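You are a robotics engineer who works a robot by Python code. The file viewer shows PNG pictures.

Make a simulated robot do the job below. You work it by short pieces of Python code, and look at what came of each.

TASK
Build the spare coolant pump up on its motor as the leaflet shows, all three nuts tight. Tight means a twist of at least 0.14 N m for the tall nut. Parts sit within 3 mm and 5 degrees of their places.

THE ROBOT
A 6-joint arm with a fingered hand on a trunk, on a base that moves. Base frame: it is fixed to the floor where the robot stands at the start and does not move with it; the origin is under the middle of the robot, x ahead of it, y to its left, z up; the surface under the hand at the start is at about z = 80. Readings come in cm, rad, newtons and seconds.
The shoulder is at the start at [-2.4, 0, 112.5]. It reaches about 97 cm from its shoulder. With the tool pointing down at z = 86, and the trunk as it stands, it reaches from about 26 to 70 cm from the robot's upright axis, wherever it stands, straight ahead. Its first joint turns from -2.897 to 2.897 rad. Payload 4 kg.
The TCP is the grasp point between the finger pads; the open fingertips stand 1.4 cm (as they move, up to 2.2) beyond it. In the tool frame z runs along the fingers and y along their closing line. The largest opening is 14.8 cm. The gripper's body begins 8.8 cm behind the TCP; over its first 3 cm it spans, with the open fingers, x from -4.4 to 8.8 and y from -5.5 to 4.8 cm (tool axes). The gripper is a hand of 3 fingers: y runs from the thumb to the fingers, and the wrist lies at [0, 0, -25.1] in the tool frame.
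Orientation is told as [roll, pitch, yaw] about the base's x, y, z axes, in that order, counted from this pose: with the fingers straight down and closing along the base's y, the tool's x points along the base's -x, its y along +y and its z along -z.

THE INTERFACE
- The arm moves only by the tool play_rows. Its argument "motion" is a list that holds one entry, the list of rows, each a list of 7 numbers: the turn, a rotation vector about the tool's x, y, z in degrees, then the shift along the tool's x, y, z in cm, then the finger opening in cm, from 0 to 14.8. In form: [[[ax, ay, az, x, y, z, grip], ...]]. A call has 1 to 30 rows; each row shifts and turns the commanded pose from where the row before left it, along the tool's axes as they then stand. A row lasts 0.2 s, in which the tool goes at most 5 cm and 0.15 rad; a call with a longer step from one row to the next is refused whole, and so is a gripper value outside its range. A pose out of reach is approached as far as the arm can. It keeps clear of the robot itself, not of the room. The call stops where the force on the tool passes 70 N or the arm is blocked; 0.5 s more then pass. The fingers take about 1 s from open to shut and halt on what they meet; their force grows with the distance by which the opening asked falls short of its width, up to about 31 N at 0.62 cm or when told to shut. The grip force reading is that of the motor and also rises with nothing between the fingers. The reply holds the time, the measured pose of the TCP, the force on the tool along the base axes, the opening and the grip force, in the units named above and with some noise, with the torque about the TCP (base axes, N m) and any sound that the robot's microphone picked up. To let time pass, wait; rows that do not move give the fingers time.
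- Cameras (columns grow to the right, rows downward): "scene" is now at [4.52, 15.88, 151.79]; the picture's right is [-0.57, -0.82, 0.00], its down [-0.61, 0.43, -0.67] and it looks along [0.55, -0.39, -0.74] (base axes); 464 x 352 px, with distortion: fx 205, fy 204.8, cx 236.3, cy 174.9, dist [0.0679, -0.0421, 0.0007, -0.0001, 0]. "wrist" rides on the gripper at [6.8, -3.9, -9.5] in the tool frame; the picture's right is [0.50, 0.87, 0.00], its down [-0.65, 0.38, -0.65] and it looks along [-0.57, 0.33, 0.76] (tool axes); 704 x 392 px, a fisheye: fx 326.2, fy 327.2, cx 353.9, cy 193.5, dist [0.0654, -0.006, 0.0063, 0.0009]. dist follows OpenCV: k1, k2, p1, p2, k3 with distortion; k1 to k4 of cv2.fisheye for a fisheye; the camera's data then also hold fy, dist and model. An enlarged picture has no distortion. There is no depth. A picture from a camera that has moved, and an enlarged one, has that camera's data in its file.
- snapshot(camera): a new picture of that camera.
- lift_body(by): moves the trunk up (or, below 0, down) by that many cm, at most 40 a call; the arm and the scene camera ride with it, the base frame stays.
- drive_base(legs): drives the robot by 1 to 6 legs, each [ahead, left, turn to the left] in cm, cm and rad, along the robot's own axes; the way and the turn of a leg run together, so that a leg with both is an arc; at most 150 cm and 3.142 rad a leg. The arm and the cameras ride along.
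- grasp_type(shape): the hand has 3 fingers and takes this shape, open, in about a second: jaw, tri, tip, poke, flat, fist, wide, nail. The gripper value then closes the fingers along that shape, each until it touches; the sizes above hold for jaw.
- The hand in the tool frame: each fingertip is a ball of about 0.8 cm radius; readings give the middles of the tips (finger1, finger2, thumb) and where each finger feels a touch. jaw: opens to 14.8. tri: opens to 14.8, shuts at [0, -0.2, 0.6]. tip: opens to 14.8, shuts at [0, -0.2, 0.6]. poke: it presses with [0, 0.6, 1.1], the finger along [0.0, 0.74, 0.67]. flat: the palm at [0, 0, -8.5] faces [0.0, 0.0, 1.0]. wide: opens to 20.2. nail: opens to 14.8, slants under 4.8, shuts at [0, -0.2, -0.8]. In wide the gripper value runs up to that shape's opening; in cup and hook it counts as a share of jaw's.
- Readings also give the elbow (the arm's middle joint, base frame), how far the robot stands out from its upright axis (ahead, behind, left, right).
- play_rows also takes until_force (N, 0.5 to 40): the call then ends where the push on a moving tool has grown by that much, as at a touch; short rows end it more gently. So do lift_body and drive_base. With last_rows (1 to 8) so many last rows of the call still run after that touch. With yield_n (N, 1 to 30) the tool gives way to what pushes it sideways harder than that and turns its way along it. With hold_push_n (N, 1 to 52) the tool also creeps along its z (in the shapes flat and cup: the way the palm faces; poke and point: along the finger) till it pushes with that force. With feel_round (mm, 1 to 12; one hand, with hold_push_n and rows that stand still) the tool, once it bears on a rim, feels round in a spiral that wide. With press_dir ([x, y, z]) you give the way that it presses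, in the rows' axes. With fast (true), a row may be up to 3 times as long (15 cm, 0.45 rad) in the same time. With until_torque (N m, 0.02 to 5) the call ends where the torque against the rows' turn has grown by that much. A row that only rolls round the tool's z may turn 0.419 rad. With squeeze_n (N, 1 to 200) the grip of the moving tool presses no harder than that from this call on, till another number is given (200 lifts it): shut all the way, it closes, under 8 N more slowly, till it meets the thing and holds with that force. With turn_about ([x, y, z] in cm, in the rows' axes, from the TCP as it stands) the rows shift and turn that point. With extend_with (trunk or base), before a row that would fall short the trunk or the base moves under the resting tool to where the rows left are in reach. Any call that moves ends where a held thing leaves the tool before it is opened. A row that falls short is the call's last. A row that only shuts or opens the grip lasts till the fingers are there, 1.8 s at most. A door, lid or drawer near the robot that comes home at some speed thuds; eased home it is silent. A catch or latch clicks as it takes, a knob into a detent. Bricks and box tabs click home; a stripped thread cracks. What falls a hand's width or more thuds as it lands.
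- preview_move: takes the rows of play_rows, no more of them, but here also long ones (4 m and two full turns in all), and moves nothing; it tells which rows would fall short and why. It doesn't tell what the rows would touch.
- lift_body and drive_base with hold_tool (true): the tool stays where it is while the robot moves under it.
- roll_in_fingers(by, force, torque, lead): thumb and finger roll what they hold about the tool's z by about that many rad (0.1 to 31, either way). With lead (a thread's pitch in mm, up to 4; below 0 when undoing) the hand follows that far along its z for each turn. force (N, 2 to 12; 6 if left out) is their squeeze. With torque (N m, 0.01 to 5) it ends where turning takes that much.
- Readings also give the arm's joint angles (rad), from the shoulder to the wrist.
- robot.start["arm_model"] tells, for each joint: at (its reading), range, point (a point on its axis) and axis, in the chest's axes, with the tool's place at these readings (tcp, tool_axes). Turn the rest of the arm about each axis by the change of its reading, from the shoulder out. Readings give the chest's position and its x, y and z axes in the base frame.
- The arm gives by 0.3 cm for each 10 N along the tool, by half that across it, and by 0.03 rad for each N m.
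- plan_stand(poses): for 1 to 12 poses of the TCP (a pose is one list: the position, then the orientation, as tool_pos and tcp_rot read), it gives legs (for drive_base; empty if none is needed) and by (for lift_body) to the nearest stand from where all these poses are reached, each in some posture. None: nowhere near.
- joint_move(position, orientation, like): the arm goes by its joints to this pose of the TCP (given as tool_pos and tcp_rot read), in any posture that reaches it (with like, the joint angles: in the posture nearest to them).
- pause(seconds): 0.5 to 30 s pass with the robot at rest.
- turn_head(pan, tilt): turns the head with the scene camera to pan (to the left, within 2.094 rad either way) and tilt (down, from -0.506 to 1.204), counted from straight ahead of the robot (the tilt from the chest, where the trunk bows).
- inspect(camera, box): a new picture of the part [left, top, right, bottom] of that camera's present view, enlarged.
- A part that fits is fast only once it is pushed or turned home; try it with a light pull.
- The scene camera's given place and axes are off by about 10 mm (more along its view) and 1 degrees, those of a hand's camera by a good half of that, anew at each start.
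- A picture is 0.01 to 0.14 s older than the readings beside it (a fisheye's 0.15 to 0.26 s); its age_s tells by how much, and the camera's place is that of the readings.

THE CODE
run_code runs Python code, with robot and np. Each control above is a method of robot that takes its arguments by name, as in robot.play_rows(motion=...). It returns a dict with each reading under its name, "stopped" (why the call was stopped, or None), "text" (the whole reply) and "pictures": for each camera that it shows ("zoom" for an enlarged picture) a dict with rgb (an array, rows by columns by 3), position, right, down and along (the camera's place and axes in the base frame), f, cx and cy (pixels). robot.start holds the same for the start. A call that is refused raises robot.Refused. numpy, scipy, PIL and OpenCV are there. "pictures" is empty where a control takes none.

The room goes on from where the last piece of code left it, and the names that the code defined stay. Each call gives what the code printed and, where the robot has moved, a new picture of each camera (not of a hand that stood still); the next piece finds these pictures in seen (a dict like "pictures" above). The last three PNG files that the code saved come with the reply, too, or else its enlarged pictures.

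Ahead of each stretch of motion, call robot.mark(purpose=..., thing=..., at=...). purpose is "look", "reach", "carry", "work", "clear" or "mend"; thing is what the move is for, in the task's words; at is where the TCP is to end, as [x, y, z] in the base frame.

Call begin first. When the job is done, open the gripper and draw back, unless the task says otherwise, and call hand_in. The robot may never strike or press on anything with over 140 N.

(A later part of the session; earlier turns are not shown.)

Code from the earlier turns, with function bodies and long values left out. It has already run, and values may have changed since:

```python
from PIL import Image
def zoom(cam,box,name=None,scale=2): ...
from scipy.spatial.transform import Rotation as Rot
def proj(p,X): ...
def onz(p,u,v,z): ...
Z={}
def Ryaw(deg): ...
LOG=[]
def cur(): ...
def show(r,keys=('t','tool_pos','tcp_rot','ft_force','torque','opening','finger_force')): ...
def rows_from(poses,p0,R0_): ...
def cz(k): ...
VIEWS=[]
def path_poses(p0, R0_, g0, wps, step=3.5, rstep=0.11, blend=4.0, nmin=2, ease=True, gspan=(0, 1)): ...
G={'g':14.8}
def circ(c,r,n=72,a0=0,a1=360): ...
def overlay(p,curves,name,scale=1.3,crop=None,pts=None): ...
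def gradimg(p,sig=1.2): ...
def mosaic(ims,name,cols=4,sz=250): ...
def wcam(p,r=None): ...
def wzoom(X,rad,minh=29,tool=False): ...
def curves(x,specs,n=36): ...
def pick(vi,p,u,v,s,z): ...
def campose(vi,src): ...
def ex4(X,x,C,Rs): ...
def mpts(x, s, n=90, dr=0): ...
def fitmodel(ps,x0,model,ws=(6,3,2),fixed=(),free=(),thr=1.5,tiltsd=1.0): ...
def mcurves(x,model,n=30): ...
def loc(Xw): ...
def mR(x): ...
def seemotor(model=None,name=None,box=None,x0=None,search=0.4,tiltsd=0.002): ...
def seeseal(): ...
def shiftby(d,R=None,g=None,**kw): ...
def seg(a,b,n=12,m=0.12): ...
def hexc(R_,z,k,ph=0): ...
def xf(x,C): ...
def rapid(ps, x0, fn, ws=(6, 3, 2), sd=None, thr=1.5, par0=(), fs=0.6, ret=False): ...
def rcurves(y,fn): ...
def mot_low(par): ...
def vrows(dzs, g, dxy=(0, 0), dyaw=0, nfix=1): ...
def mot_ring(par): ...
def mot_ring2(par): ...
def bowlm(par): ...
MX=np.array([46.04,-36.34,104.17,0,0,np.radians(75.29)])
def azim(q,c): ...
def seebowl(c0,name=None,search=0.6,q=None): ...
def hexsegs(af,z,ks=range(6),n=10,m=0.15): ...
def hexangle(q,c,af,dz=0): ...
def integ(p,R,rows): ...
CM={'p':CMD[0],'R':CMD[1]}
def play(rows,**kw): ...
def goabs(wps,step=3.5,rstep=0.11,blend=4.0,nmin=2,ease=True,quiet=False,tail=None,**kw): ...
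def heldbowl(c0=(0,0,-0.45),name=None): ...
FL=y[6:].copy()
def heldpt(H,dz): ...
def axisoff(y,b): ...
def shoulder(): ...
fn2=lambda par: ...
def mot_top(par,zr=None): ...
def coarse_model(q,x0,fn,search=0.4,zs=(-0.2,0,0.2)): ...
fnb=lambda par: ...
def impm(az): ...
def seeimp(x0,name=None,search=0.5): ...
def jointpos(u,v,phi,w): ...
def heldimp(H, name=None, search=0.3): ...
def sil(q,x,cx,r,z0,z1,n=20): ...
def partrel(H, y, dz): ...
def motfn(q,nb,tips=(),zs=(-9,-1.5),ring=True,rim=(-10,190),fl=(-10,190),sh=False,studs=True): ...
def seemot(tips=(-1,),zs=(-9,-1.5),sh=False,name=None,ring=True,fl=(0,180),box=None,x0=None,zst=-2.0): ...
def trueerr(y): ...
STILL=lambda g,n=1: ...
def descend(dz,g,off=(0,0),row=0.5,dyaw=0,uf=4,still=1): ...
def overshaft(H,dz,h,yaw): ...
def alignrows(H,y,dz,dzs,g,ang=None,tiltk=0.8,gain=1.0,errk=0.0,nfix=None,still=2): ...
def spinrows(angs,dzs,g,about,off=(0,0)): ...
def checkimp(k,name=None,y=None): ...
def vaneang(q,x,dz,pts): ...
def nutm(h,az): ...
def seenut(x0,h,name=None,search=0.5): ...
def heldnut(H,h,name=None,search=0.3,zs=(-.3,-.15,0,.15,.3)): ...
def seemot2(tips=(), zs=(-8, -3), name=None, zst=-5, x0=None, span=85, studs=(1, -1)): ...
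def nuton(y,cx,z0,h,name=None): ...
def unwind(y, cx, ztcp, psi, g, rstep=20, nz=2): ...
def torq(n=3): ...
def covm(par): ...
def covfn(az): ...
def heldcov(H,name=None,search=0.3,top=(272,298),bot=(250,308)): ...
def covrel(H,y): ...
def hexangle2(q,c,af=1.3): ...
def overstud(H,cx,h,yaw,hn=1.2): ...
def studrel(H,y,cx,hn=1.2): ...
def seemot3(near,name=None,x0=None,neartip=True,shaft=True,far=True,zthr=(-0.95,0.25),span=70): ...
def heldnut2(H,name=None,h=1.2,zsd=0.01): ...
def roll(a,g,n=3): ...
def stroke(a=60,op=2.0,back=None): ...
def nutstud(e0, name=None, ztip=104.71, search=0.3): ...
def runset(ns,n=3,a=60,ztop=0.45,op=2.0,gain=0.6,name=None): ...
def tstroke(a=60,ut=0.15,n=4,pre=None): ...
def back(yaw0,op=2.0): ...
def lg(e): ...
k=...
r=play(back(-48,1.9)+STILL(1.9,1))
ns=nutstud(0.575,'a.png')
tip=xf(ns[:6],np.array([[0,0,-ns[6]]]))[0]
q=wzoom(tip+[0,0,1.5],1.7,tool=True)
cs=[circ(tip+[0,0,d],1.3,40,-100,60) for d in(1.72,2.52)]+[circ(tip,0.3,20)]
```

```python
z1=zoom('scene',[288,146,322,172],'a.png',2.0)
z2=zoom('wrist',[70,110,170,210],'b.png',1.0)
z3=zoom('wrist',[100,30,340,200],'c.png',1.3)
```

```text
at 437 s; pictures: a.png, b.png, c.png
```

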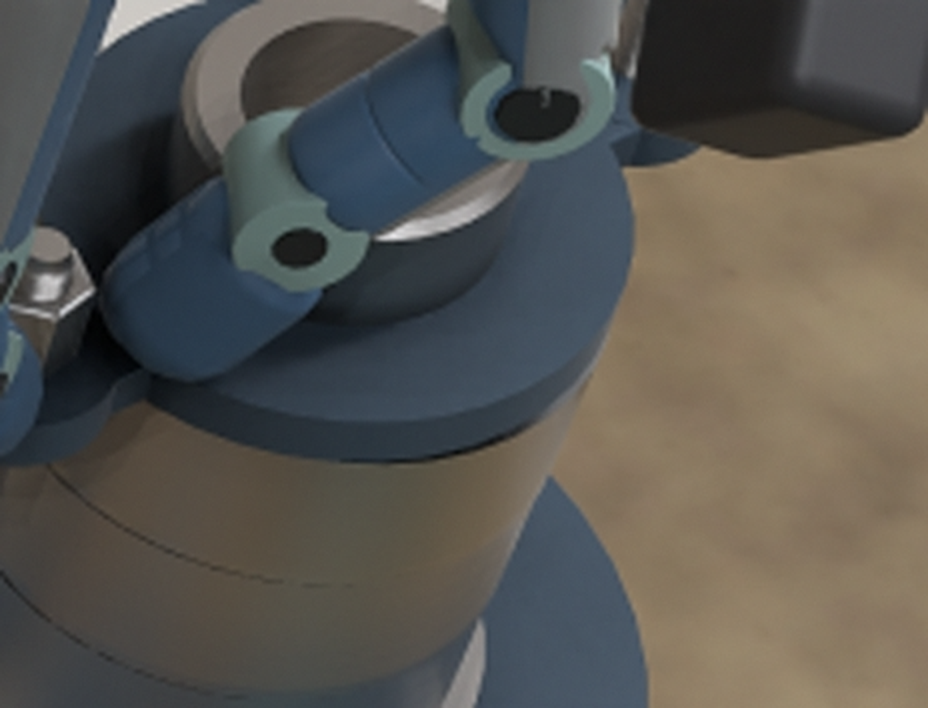

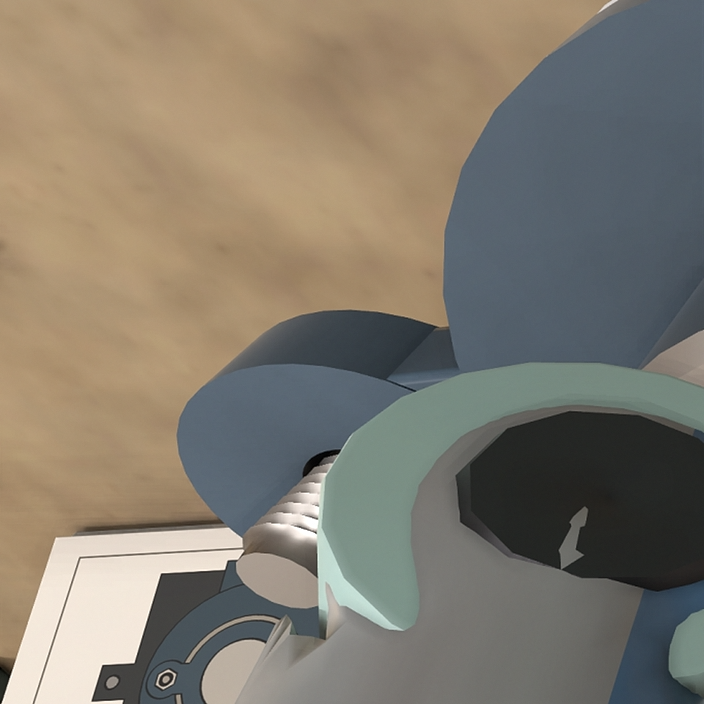

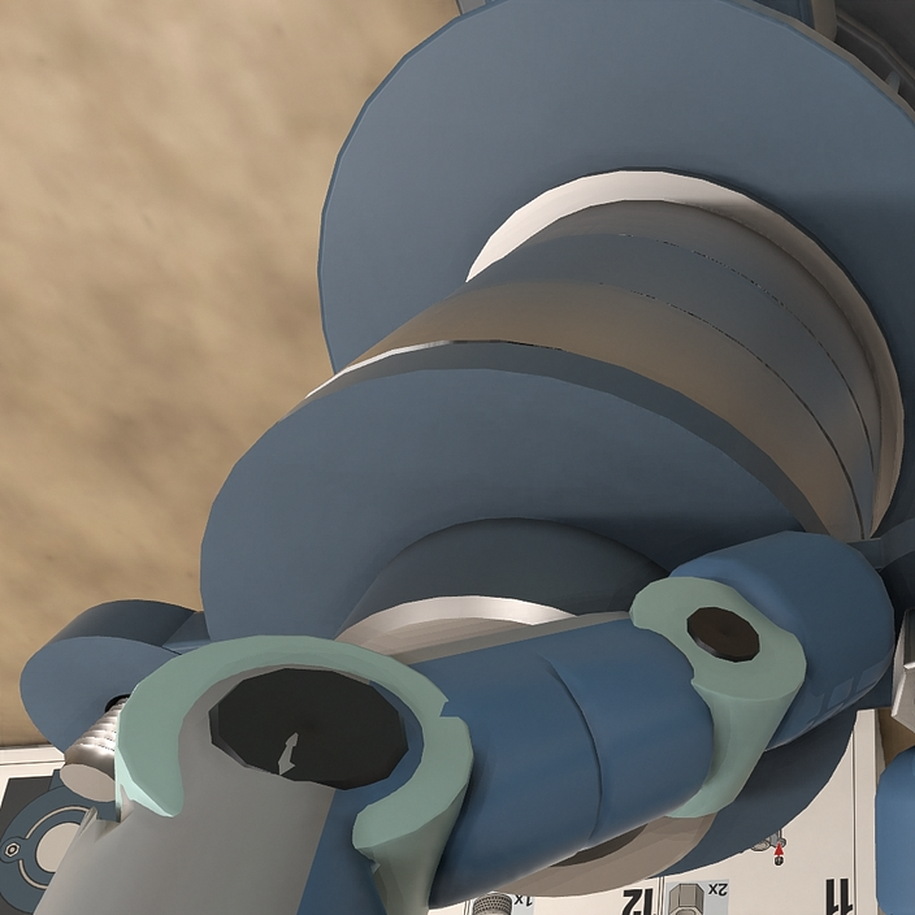

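```python
def covtilt(near=1,name=None,y0=None,farnut=False):
    f=wcam(dict(VIEWS[0]['full']));x0=MX.copy();p,R=cur()
    x0[:3]+=(p+R@tip_t-xf(MX,np.array([[5*near,0,.54]]))[0])
    o=mR(x0).T@(f['position']-x0[:3]);az=np.degrees(np.arctan2(o[1],o[0]));o2=o+[5*near,0,0];azf=np.degrees(np.arctan2(o2[1],o2[0]));o3=o-[5*near,0,0];azn=np.degrees(np.arctan2(o3[1],o3[0]))
    uv=proj(f,xf(x0,np.vstack([circ([0,0,FL[0]],FL[1]+.5,24,az-70,az+70),[[6.5,0,1],[-6.5,0,1]]])))
    box=[int(max(0,uv[:,0].min())),int(max(0,uv[:,1].min())),int(min(704,uv[:,0].max())),int(min(392,uv[:,1].max()))]
    q=wcam(robot.inspect(camera='wrist',box=box)['pictures']['zoom']);qn=wzoom(xf(x0,np.array([[5*near,0,-.8]]))[0],1.8);qf=wzoom(xf(x0,np.array([[-5*near,0,-.8]]))[0],1.8)
    mot=[circ([0,0,FL[0]],FL[1],70,az-70,az+70),circ([0,0,-9.17],4.195,40,az-45,az+45),circ([5*near,0,.54],.3,30)]
    y,info=rapid([q,qn],x0,lambda par:mot,sd=[5,5,5,.006,.006,.006],ws=(8,5,3,2),fs=1.0);print('motor',y[:3],np.degrees(y[3:6]),info['inl'])
    c0=y.copy();c0[:3]=xf(y,np.array([[0,0,-1.17]]))[0]
    cov=[circ([0,0,0],3.8,50,az-50,az+50),circ([0,0,-.8],3.8,40,az-35,az+35),circ([-5*near,0,0],1.3,30,azf-10,azf+100) if near>0 else circ([-5*near,0,0],1.3,30,azf-100,azf+10),circ([-5*near,0,-.8],1.3,20,azf-10,azf+50) if near>0 else circ([-5*near,0,-.8],1.3,20,azf-50,azf+10),circ([5*near,0,0],1.3,20,azn-35,azn+35),circ([5*near,0,-.8],1.3,20,azn-35,azn+35),circ([0,0,0],2.2,20,az-35,az+35)]
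    best=(-1,);gx,gy=gradimg(q,1.2)
    for tl in np.arange(0,0.09,0.01):
        c=c0.copy();Rm=mR(y)@Rot.from_euler('y',near*tl).as_matrix();c[:3]+=[0,0,3.8*tl];c[3:6]=Rot.from_matrix(Rm).as_euler('xyz') if np.allclose(mR(y),Rot.from_euler('xyz',y[3:6]).as_matrix(),atol=1e-6) else c[3:6]
        c=coarse_model(q,c,lambda par:cov,0.16,zs=(0,));sc=0
        for C in rcurves(c,lambda par:cov):
            uv=proj(q,C);t=np.gradient(uv,axis=0);n=np.stack([t[:,1],-t[:,0]],1);n/=np.linalg.norm(n,axis=1)[:,None];i=np.round(uv).astype(int).clip(0,703)
            sc+=np.sqrt(np.minimum(np.linalg.norm(gx[i[:,1],i[:,0]]*n[:,:1]+gy[i[:,1],i[:,0]]*n[:,1:],axis=1),15)).sum()
        if sc>best[0]: best=(sc,c,tl)
    c,info=rapid([q,qn,qf],best[1],lambda par:cov,sd=[5,5,5,.1,.1,.1],ws=(8,5,3,2),fs=1.0)
    L=(mR(y).T@(xf(c,np.array([[0,0,0],[5,0,0],[-5,0,0],[0,3.8,0],[0,-3.8,0]]))-y[:3]).T).T;print(best[2],info['inl']);print(L.round(3))
    if name:
        ims=[]
        for k in(q,qn,qf): overlay(k,rcurves(c,lambda par:cov)+rcurves(y,lambda par:mot+[circ([-5*near,0,.54],.3,30)]),name,1.0);ims.append(np.array(Image.open(name)))
        mosaic(ims,name,2,600)
    return L
tip_t=tip
L=covtilt(1,'a.png')
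```

```text
motor [ 46.053 -36.277 104.219] [-0.025  0.216 75.234] 0.92
0.0 0.9
[[-0.136 -0.091 -1.573]
 [ 4.861 -0.191 -1.723]
 [-5.133  0.01  -1.422]
 [-0.057  3.707 -1.484]
 [-0.215 -3.889 -1.661]]
at 437 s; pictures: a.png
```

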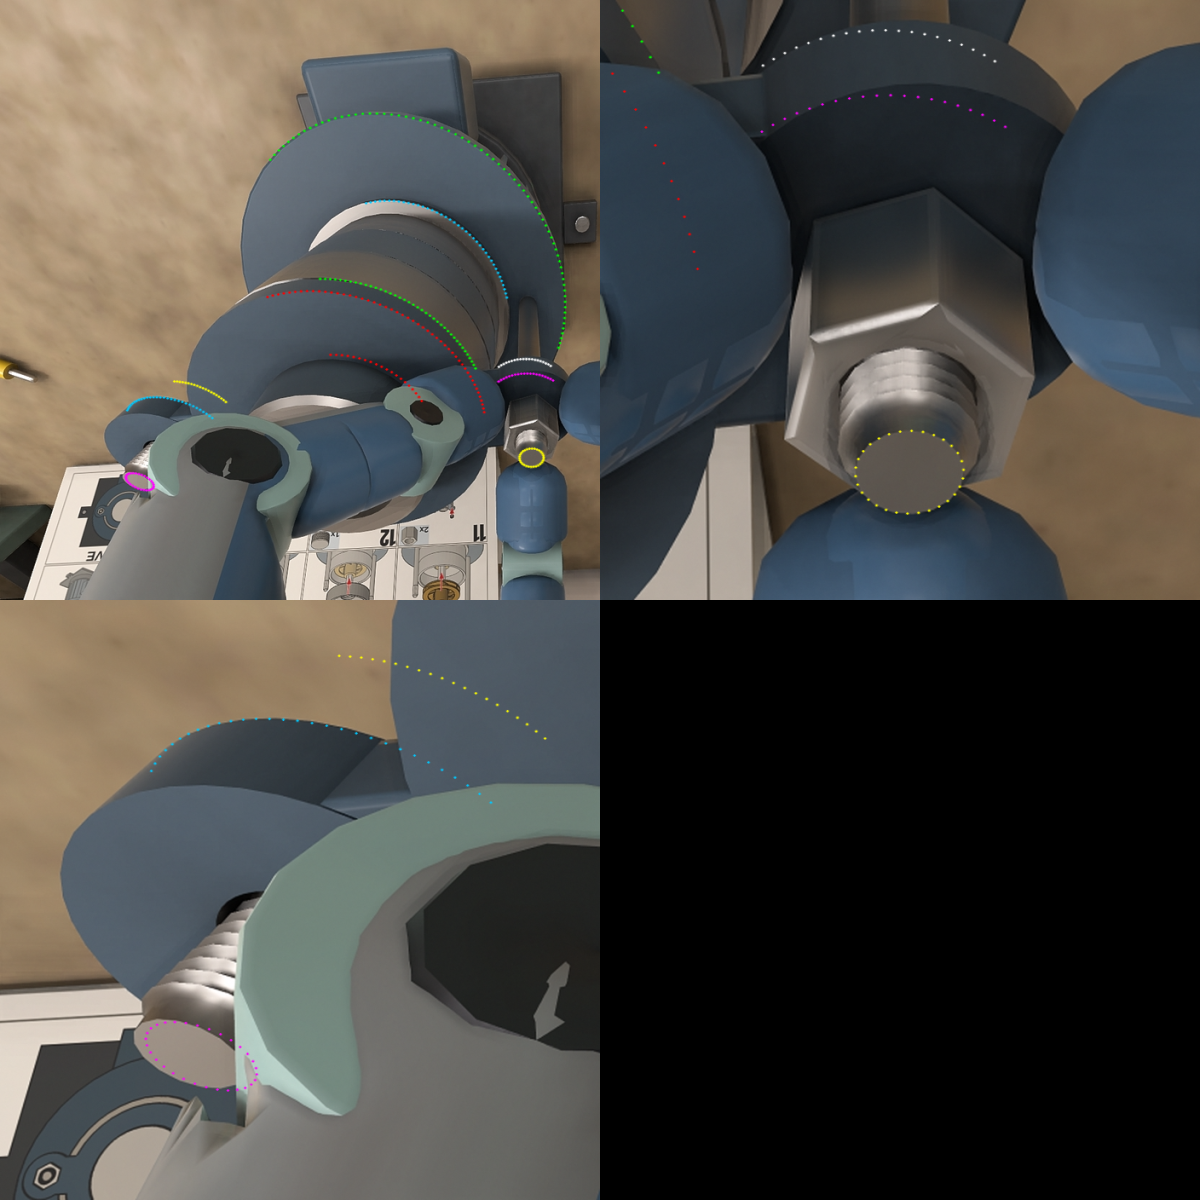

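```python
def covtilt(near=1,name=None,fa=(-95,0),fb=(-55,0)):
    f=wcam(dict(VIEWS[0]['full']));x0=MX.copy();p,R=cur()
    x0[:3]+=(p+R@tip_t-xf(MX,np.array([[5*near,0,.54]]))[0])
    o=mR(x0).T@(f['position']-x0[:3]);az=np.degrees(np.arctan2(o[1],o[0]));o2=o+[5*near,0,0];azf=np.degrees(np.arctan2(o2[1],o2[0]));o3=o-[5*near,0,0];azn=np.degrees(np.arctan2(o3[1],o3[0]))
    uv=proj(f,xf(x0,np.vstack([circ([0,0,FL[0]],FL[1]+.5,24,az-70,az+70),[[6.5,0,1],[-6.5,0,1]]])))
    box=[int(max(0,uv[:,0].min())),int(max(0,uv[:,1].min())),int(min(704,uv[:,0].max())),int(min(392,uv[:,1].max()))]
    q=wcam(robot.inspect(camera='wrist',box=box)['pictures']['zoom']);qn=wzoom(xf(x0,np.array([[5*near,0,-.8]]))[0],1.8);qf=wzoom(xf(x0,np.array([[-5*near,0,-.8]]))[0],1.8)
    mot=[circ([0,0,FL[0]],FL[1],70,az-70,az+70),circ([0,0,-9.17],4.195,40,az-45,az+45),circ([5*near,0,.54],.3,30),circ([-5*near,0,.54],.3,14,azf+30,azf+190)]
    y,info=rapid([q,qn,qf],x0,lambda par:mot,sd=[5,5,5,.01,.01,.01],ws=(12,8,5,3,2),fs=1.0);print('motor',y[:3],np.degrees(y[3:6]),info['inl'])
    c0=y.copy();c0[:3]=xf(y,np.array([[0,0,-1.17]]))[0]
    cov=[circ([0,0,0],3.8,50,az-30,az+85),circ([0,0,-.8],3.8,40,az-25,az+35),circ([-5*near,0,0],1.3,30,azf+fa[0],azf+fa[1]),circ([-5*near,0,-.8],1.3,20,azf+fb[0],azf+fb[1]),circ([5*near,0,0],1.3,20,azn-35,azn+35),circ([5*near,0,-.8],1.3,20,azn-35,azn+35),circ([0,0,0],2.2,20,az-25,az+35)]
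    best=(-1,);gx,gy=gradimg(q,1.2)
    for tl in np.arange(0,0.09,0.01):
        c=c0.copy();c[:3]+=[0,0,3.8*tl];c[3:5]+=near*tl*mR(y)[:2,1]
        c=coarse_model(q,c,lambda par:cov,0.16,zs=(0,));sc=0
        for C in rcurves(c,lambda par:cov):
            uv=proj(q,C);t=np.gradient(uv,axis=0);n=np.stack([t[:,1],-t[:,0]],1);n/=np.linalg.norm(n,axis=1)[:,None];i=np.round(uv).astype(int).clip(0,703)
            sc+=np.sqrt(np.minimum(np.linalg.norm(gx[i[:,1],i[:,0]]*n[:,:1]+gy[i[:,1],i[:,0]]*n[:,1:],axis=1),15)).sum()
        if sc>best[0]: best=(sc,c,tl)
    c,info=rapid([q,qn,qf],best[1],lambda par:cov,sd=[5,5,5,.1,.1,.1],ws=(10,7,5,3,2),fs=1.0)
    L=(mR(y).T@(xf(c,np.array([[0,0,0],[5,0,0],[-5,0,0],[0,3.8,0],[0,-3.8,0]]))-y[:3]).T).T;print(best[2],info['inl']);print(L.round(3))
    if name:
        ims=[]
        for k in(q,qn,qf): overlay(k,rcurves(c,lambda par:cov)+rcurves(y,lambda par:mot),name,1.0);ims.append(np.array(Image.open(name)))
        mosaic(ims,name,3,500)
    return L
L=covtilt(1,'a.png',fa=(25,125),fb=(25,70))
```

```text
motor [ 46.004 -36.264 104.266] [-0.094 -0.032 75.084] 0.93
0.08 0.99
[[ 0.054  0.065 -0.874]
 [ 5.04   0.1   -1.255]
 [-4.931  0.029 -0.493]
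 [ 0.027  3.864 -0.882]
 [ 0.082 -3.735 -0.867]]
at 437 s; pictures: a.png
```

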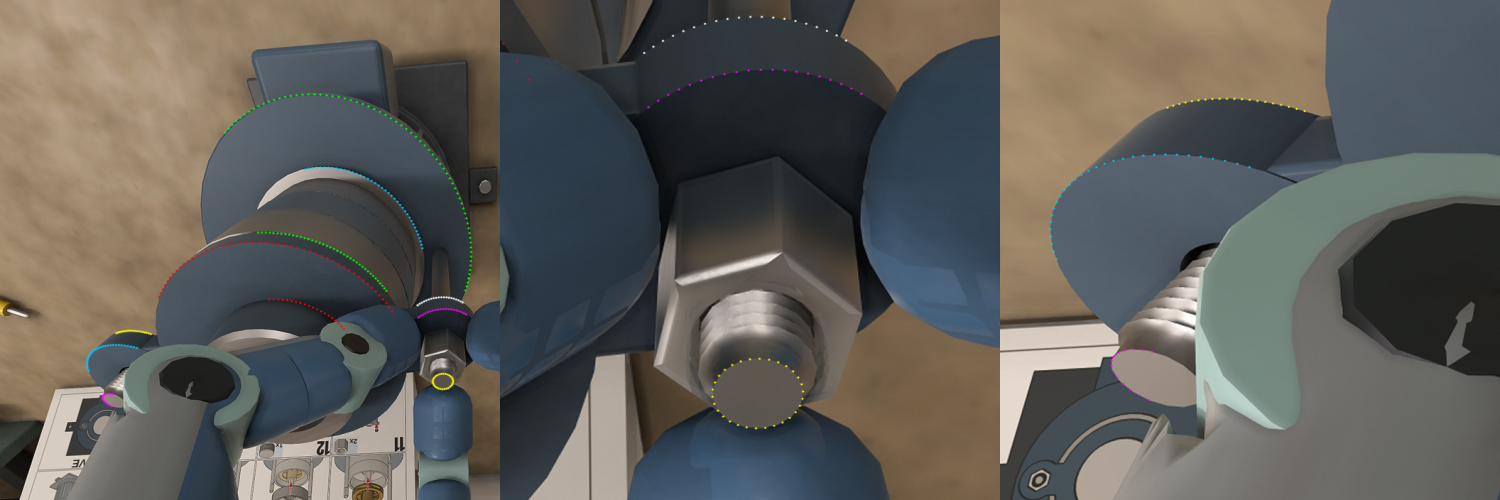

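```python
robot.mark(purpose='mend',thing='small nut',at=[47.3,-31.5,104.7])
def ustroke(a,op=1.9): return [[0,0,0,0,0,0,0]]+roll(-a,0)+[[0,0,0,0,0,0,op]]
rows=[[0,0,0,0,0,-0.12,1.9]]+roll(52,1.9)+ustroke(54)+roll(58,1.9)+ustroke(58)+roll(58,1.9)+ustroke(56)+STILL(1.9,2)
r=play(rows,squeeze_n=9);lg(LOG[-1])
ns=nutstud(0.515,'b.png');tip_t=xf(ns[:6],np.array([[0,0,-ns[6]]]))[0]
L=covtilt(1,'a.png',fa=(25,125),fb=(25,70))
z1=zoom('scene',[282,140,322,172],'c.png',1.5)
```

```text
445.9 27 {'squeeze_n': 9} yaw -48.0 z 104.6 F [-1.3, 0.7, 0.5] T [0.0, -0.03, -0.02] op 1.83 0.0 
    az [ 33. 151. -88.] r [1.74 1.7  1.79] z [0.61 0.62 0.6 ] touch None []
nut in tool [0.006 0.021 0.338] ang 11.0 tip proud 0.542 gap -0.032 0.98
motor [ 46.032 -36.281 104.268] [-0.042  0.062 75.31 ] 0.94
0.03 1.0
[[ 0.028  0.009 -1.016]
 [ 5.025 -0.032 -1.192]
 [-4.968  0.05  -0.841]
 [ 0.06   3.809 -1.023]
 [-0.003 -3.791 -1.009]]
at 446 s; pictures: scene, wrist, b.png, a.png, c.png
```

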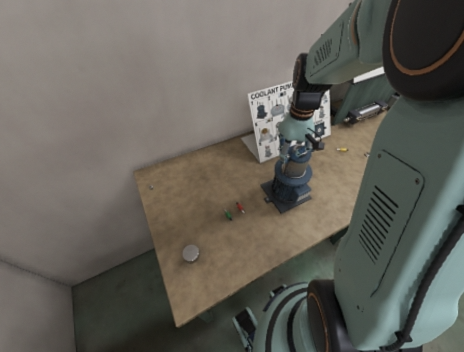

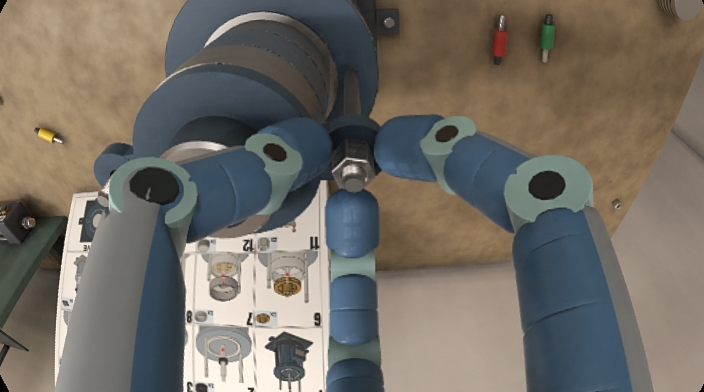

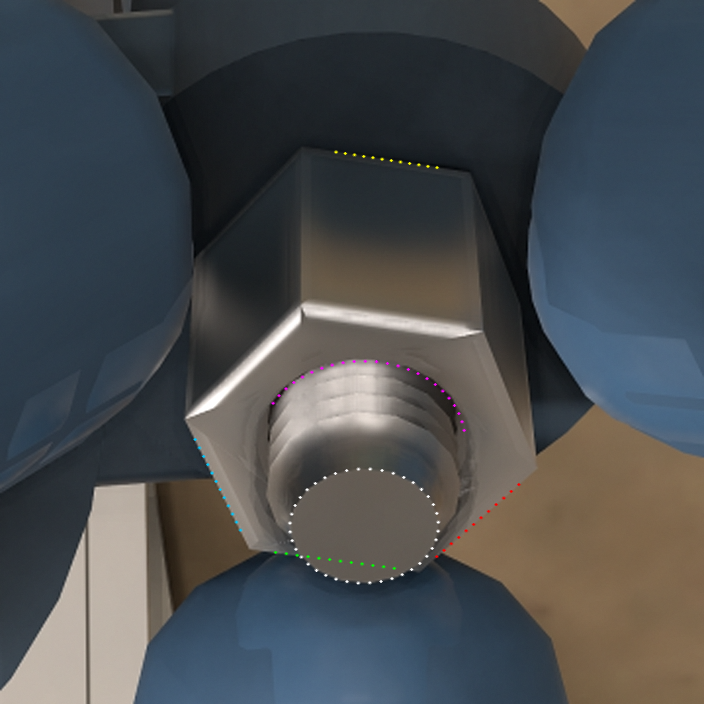

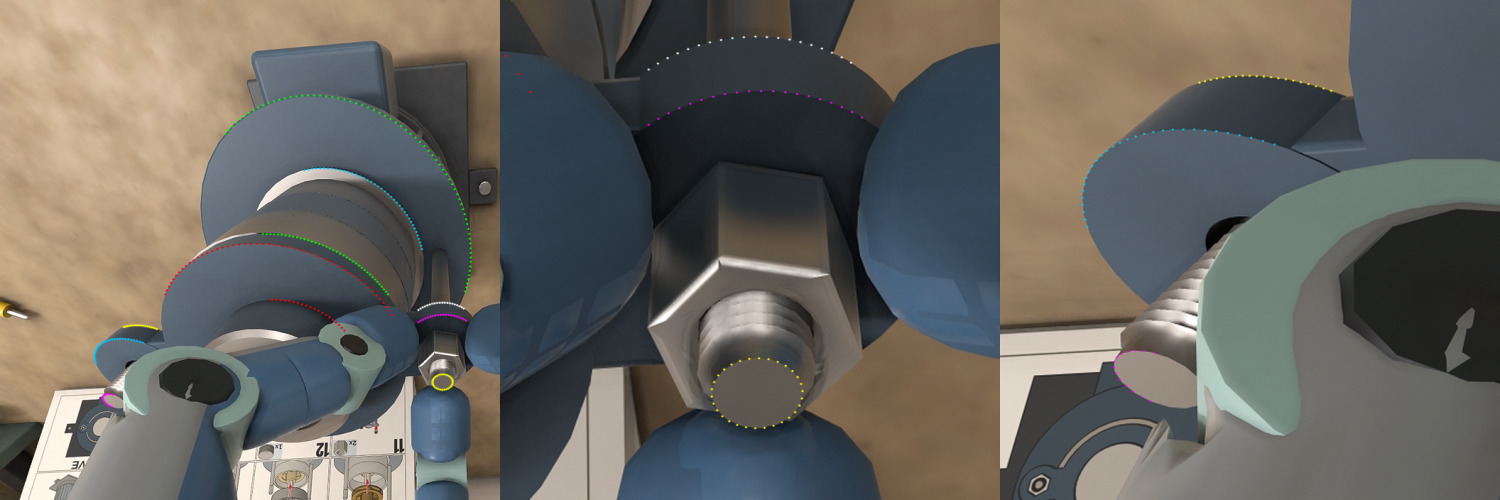

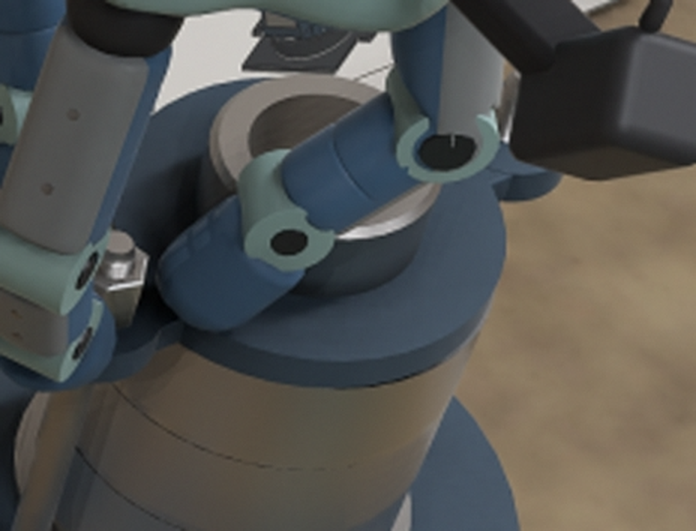

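```python
def ustroke(a,op=1.9): return [[0,0,0,0,0,0,0]]+roll(-a,0)+[[0,0,0,0,0,0,0],[0,0,0,0,0,0,op]]
rows=roll(57,1.9)+[[0,0,0,0,0,0,1.9]]+ustroke(58)+[[0,0,0,0,0,0,1.9]]
r=play(rows,squeeze_n=9);lg(LOG[-1])
ns=nutstud(0.52,'b.png');tip_t=xf(ns[:6],np.array([[0,0,-ns[6]]]))[0]
L=covtilt(1,None,fa=(25,125),fb=(25,70))
if L[2,2]-L[1,2]>0.04:
    r=play(roll(57,1.9)+[[0,0,0,0,0,0,1.9]]+ustroke(57)+[[0,0,0,0,0,0,1.9]],squeeze_n=9);lg(LOG[-1])
    ns=nutstud(0.50,'b.png');tip_t=xf(ns[:6],np.array([[0,0,-ns[6]]]))[0]
    L=covtilt(1,'a.png',fa=(25,125),fb=(25,70))
z1=zoom('scene',[282,140,322,172],'c.png',1.5)
```

```text
449.9 11 {'squeeze_n': 9} yaw -47.1 z 104.61 F [0.0, -0.6, -0.5] T [0.01, -0.01, -0.03] op 2.01 0.0 
    az [ 33. 152. -88.] r [1.74 1.74 1.79] z [0.61 0.57 0.6 ] touch None []
nut in tool [0.15  0.109 0.434] ang 8.5 tip proud 0.526 gap -0.016 0.98
motor [ 46.033 -36.38  104.135] [ 0.123 -0.068 75.183] 0.91
0.0 1.0
[[ 0.002 -0.001 -1.106]
 [ 5.002 -0.054 -1.155]
 [-4.997  0.052 -1.058]
 [ 0.042  3.799 -1.108]
 [-0.038 -3.801 -1.105]]
453.8 11 {'squeeze_n': 9} yaw -47.3 z 104.55 F [0.3, -0.1, -0.4] T [-0.02, -0.02, 0.0] op 1.98 0.1 
    az [ 32. 148. -88.] r [1.66 1.76 1.79] z [0.47 0.49 0.6 ] touch None []
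nut in tool [0.042 0.007 0.306] ang 8.6 tip proud 0.505 gap 0.005 1.0
motor [ 46.003 -36.366 104.194] [-0.025  0.022 75.249] 0.93
0.0 0.99
[[-0.007 -0.012 -1.15 ]
 [ 4.993 -0.075 -1.144]
 [-5.006  0.051 -1.156]
 [ 0.041  3.788 -1.155]
 [-0.054 -3.812 -1.145]]
at 454 s; pictures: scene, wrist, b.png, a.png, c.png
```

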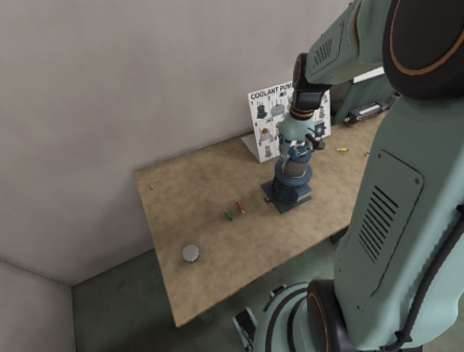

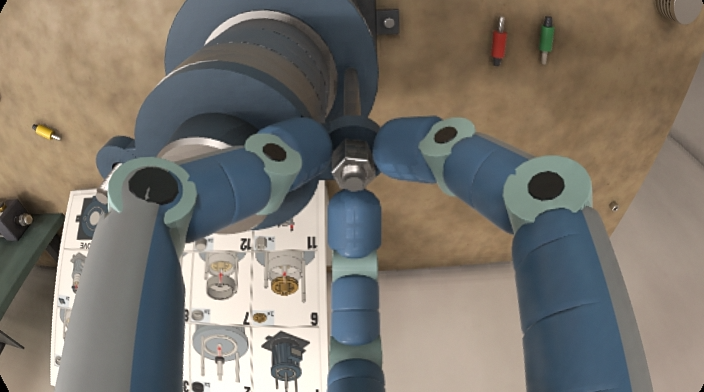

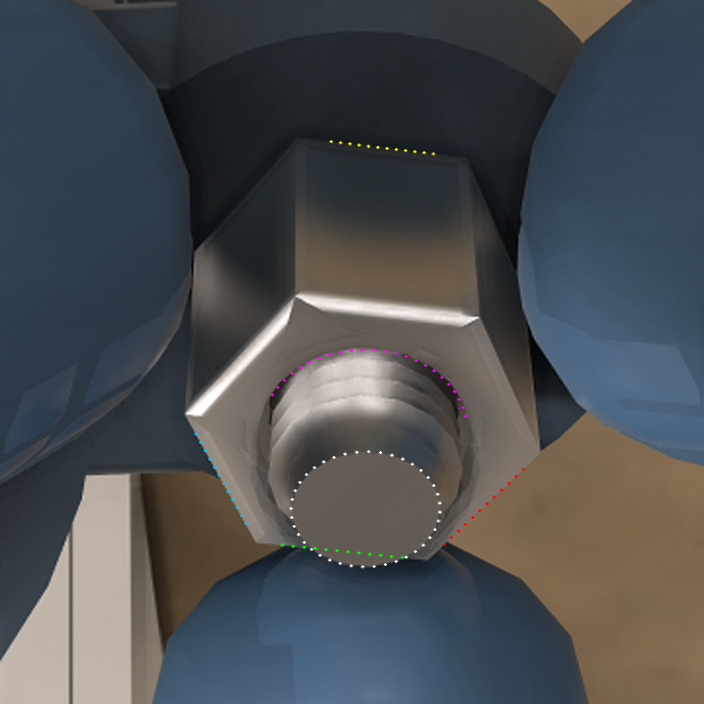

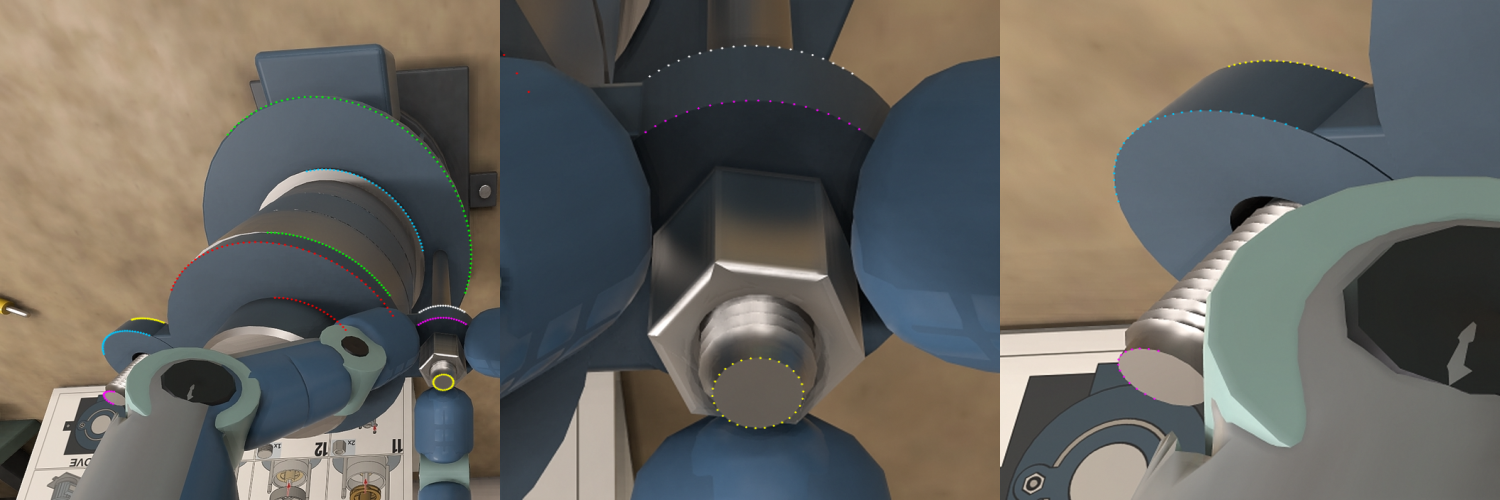

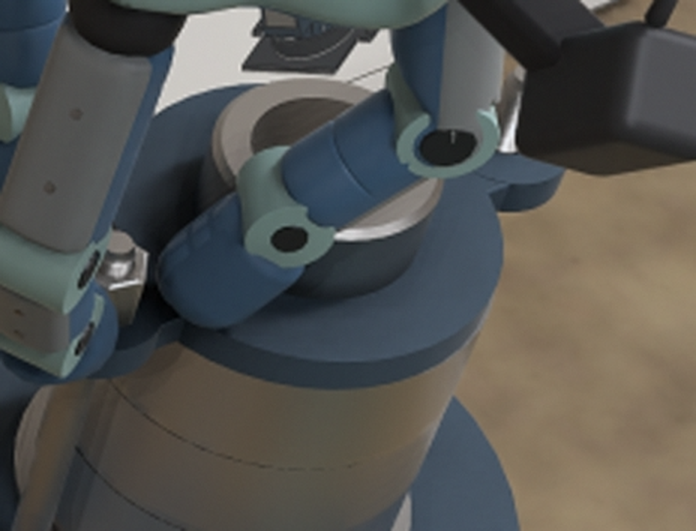

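```python
qa=Z['nA3'];c=onz(qa,349,372,81.2);print(c)
NA3=hexangle2(qa,c);print(NA3[:3],np.degrees(NA3[5]))
p,R=CM['p'],CM['R']
wps=[([p[0],p[1],108.5],Ryaw(-46),2.4),([60,-19,105],Ryaw(-40),2.6),([80,-0.5,91],Ryaw(-33),2.8),([c[0],c[1],84.5],Ryaw(-32),2.8)]
rows=rows_from(path_poses(p,R,G['g'],wps,3.5,0.11,4.0,2,True),p,R);print(len(rows))
print(robot.preview_move(motion=[rows+[[0,0,0,0,0,3,2.8]]])['text'])
```

```text
[84.68   3.347 81.2  ]
[84.63   3.297 81.2  ] 24.000000000000004
20
every row is in reach
fingertips at the last pose, as now bent (base frame): [[84.1, 4.8, 81.0], [86.5, 3.2, 81.0], [83.9, 1.8, 80.9]]
at 454 s; pictures: scene, wrist
```

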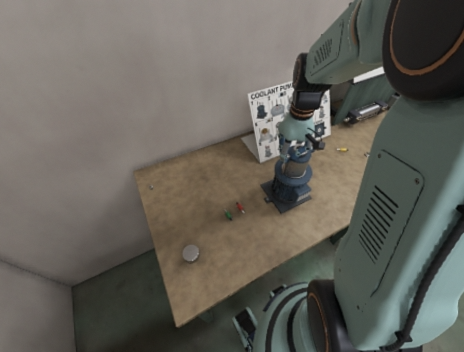

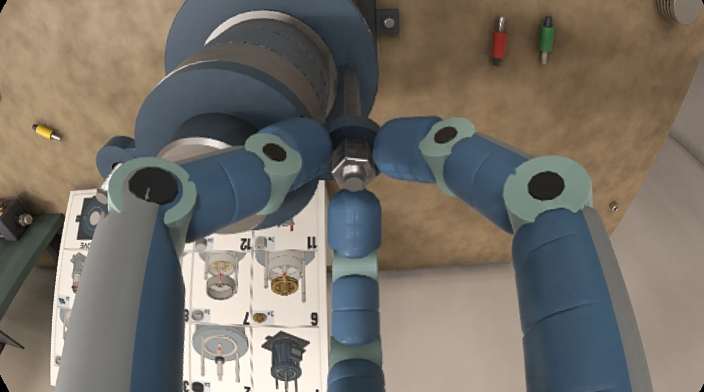

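```python
robot.mark(purpose='reach',thing='second small nut',at=[84.65,3.3,81.5])
wps=[([p[0],p[1],109.3],Ryaw(-47),2.0),([60,-19,105],Ryaw(-42),2.6),([81,0.2,90],Ryaw(-35),2.8),([84.65,3.32,84.0],Ryaw(-35),2.8)]
r=goabs(wps,tail=STILL(2.8,2),squeeze_n=200)
NA=seenut(np.r_[84.65,3.32,81.2,0,0,np.radians(25)],1.2,'a.png',search=0.5);p,R=cur();print(NA[:3]-p)
```

```text
t=458.3; tool_pos=[84.94, 3.23, 84.22]; tcp_rot=[-0.003, 0.002, -0.612]; ft_force=[-0.3, 0.6, -1.4]; torque=[0.02, 0.0, 0.02]; opening=2.97; finger_force=0.2 | stopped: None
nut [84.47   3.272 81.321] [ 0.056 -0.2   23.457] 70 0.94
[-0.47   0.042 -2.899]
at 458 s; pictures: scene, wrist, a.png
```

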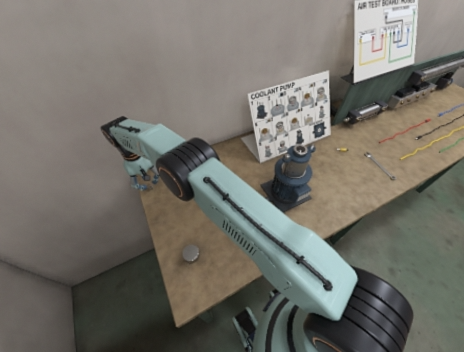

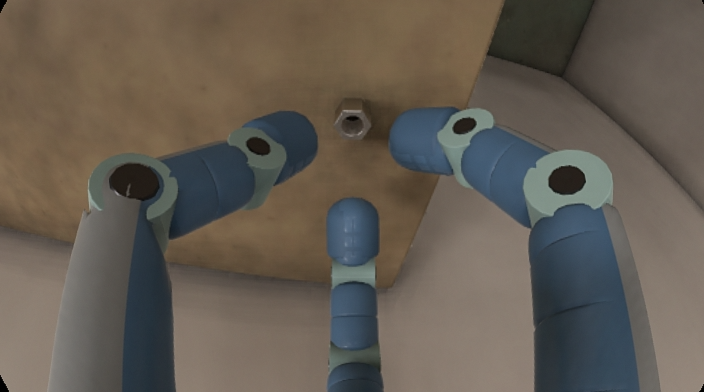

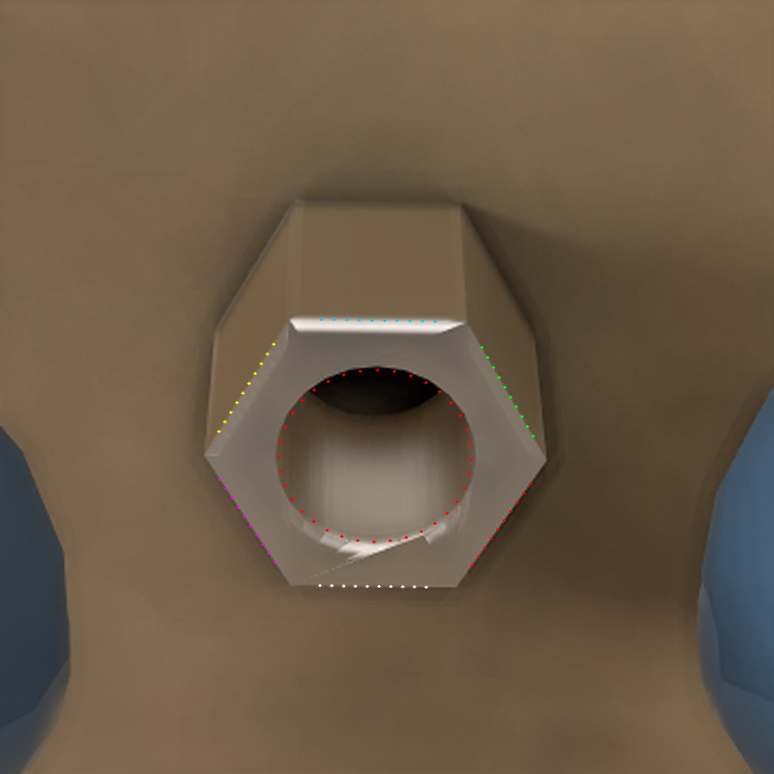

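```python
r=descend(-2.45,2.6,off=(-0.27,0.0),row=0.5,dyaw=-1.5,uf=3,still=2)
NA=seenut(NA,1.2,None,search=0.4);p,R=cur();d=NA[:3]-p;print(d)
if np.hypot(*d[:2])<0.2 and -0.42<d[2]<-0.15:
    r=play([[0,0,0,0,0,0,0]],squeeze_n=6);lg(LOG[-1])
    robot.mark(purpose='carry',thing='second small nut',at=[44.8,-41.2,105.2])
    r=play(vrows([0.6,0.8,1.0,0.6,0],0));show(r)
    HN=heldnut([0,0,0.3,0,0,0],1.2,'a.png',zs=(-.1,0,.1))
```

```text
t=459.9; tool_pos=[84.57, 3.04, 81.54]; tcp_rot=[-0.001, 0.003, -0.641]; ft_force=[-0.5, 1.4, 0.1]; torque=[0.0, 0.02, 0.01]; opening=2.59; finger_force=0.0 | stopped: None
nut [84.596  3.162 81.161] [ 0.12  -0.324 23.397] 77 0.78
[ 0.026  0.122 -0.379]
461.2 1 {'squeeze_n': 6} yaw -36.7 z 81.55 F [0.3, -0.2, -0.1] T [0.01, 0.0, 0.04] op 0.98 6.3 
    az [ 28. 145. -92.] r [1.14 1.26 1.14] z [0.7  0.64 0.53] touch [[0.53, 0.3, 0.56], [-0.61, 0.28, 0.57], [0.0, -0.62, 0.53]] []
t=462.4; tool_pos=[84.42, 3.14, 84.57]; tcp_rot=[-0.001, 0.003, -0.641]; ft_force=[0.6, 0.2, 0.0]; torque=[-0.02, -0.03, -0.01]; opening=0.98; finger_force=5.9 | stopped: None
held nut [-0.031  0.053  0.274] [0.265 0.266 0.361] 86 0.99 [0.365 0.254 0.524]
at 462 s; pictures: scene, wrist, a.png
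```

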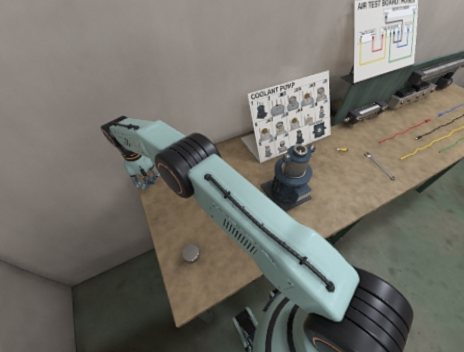

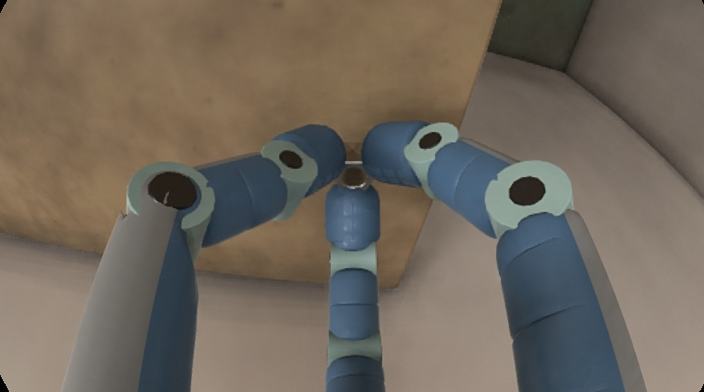

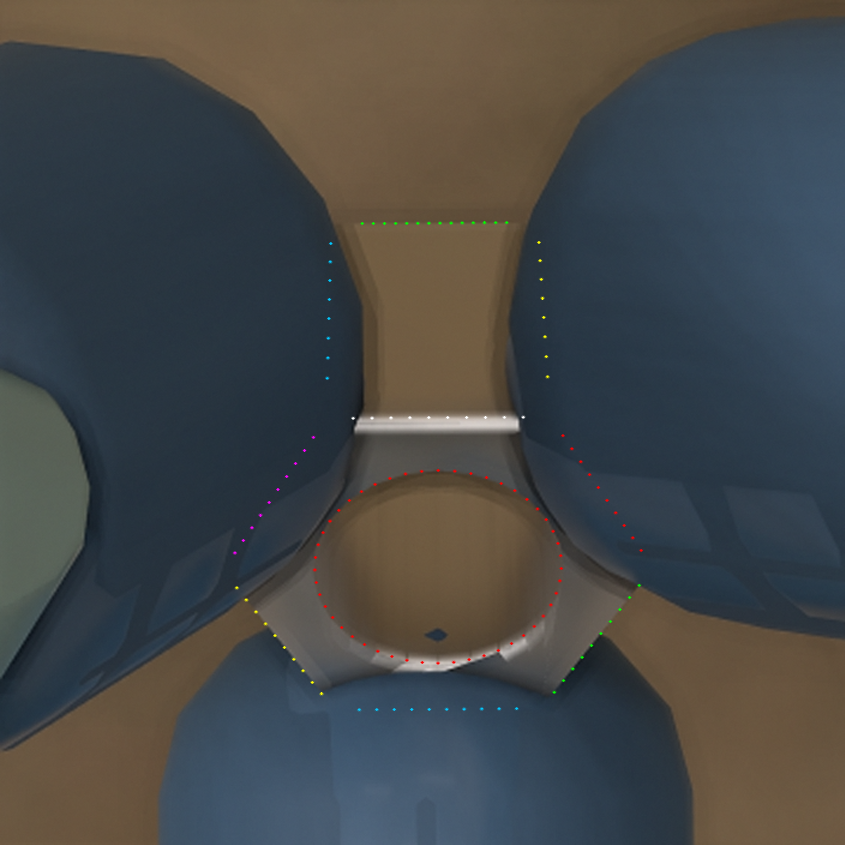

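```python
def seemot4(near,name=None,neartip=True,zthr=(-0.95,0.25),shaft=True,far=True,span=70):
    x0=MX;f=wcam(dict(VIEWS[0]['full']));o=mR(x0).T@(f['position']-x0[:3]);az=np.degrees(np.arctan2(o[1],o[0]))
    o2=o-[5*near,0,0];az2=np.degrees(np.arctan2(o2[1],o2[0]))
    uv=proj(f,xf(x0,np.vstack([circ([0,0,FL[0]],FL[1]+.5,24,az-span,az+span),[[5.5,0,1],[-5.5,0,1]]])))
    box=[int(max(0,uv[:,0].min())),int(max(0,uv[:,1].min())),int(min(704,uv[:,0].max())),int(min(392,uv[:,1].max()))]
    q=wcam(robot.inspect(camera='wrist',box=box)['pictures']['zoom']);qs=[q,wzoom(xf(x0,np.array([[5*near,0,-1.2]]))[0],1.5)]
    base=[circ([0,0,FL[0]],FL[1],70,az-span*(1 if near>0 else .6),az+span*(.6 if near>0 else 1)),circ([0,0,-9.17],4.195,40,az-45,az+45)]
    if zthr: base+=sil(q,x0,(5*near,0),0.395,*zthr)
    if neartip: base.append(circ([5*near,0,.54],.3,12,az2-55,az2+55))
    if far: qs.append(wzoom(xf(x0,np.array([[-5*near,0,0]]))[0],1.2));base+=[circ([-5*near,0,.54],.3,24)]
    if shaft: qs.append(wzoom(xf(x0,np.array([[0,0,-0.3]]))[0],1.2));base.append(circ([0,0,0],.3,24))
    fn=lambda par:base
    y,info=rapid(q,coarse_model(q,x0,fn,0.45),fn,sd=[5,5,5,.004,.004,.004],ws=(6,4,3),fs=1.0)
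    y,info=rapid(qs,y,fn,sd=[5,5,5,.006,.006,.006],ws=(9,6,4,3,2),fs=1.0)
    print('motor',y[:3],np.degrees(y[3:6]),info['n'],info['inl'],info['se'][:3])
    if name:
        ims=[]
        for k in qs[:4]: overlay(k,rcurves(y,fn),name,1.0);ims.append(np.array(Image.open(name)))
        mosaic(ims,name,2,450)
    return y
t=overstud(HN,-5,0.8,-44.7)+[0.03,0.1,0];print(t)
wps=[([78,-2.5,93],Ryaw(-38),0),([58,-22,108.5],Ryaw(-42),0),([46.5,-38.5,108.8],Ryaw(-44.7),0),(t,Ryaw(-44.7),0)]
r=goabs(wps,tail=STILL(0,3))
HN=heldnut2([0,0.03,0.28,0,0,0],'a.png');y=seemot4(-1,'b.png');off,h=studrel(HN,y,-5);trueerr(y)
```

```text
[ 44.749 -41.092 106.984]
t=467.4; tool_pos=[44.7, -40.93, 106.98]; tcp_rot=[0.001, -0.002, -0.781]; ft_force=[-0.3, 0.1, -0.5]; torque=[-0.03, 0.0, 0.02]; opening=1.05; finger_force=6.3 | stopped: None
held nut [-0.045  0.032  0.274] [-0.872 -1.151 -0.018] 85 0.96 [0.382 0.277 0.546]
motor [ 45.966 -36.365 104.044] [-0.302 -0.796 75.423] 195 0.94 [0.003 0.002 0.004]
off [-0.1   -0.253] bottom over tip 0.92 tilt [-0.07   0.757]
true-cmd [0.025 0.188 0.122] read-cmd [-0.049  0.162 -0.004]
at 467 s; pictures: scene, wrist, a.png, b.png
```

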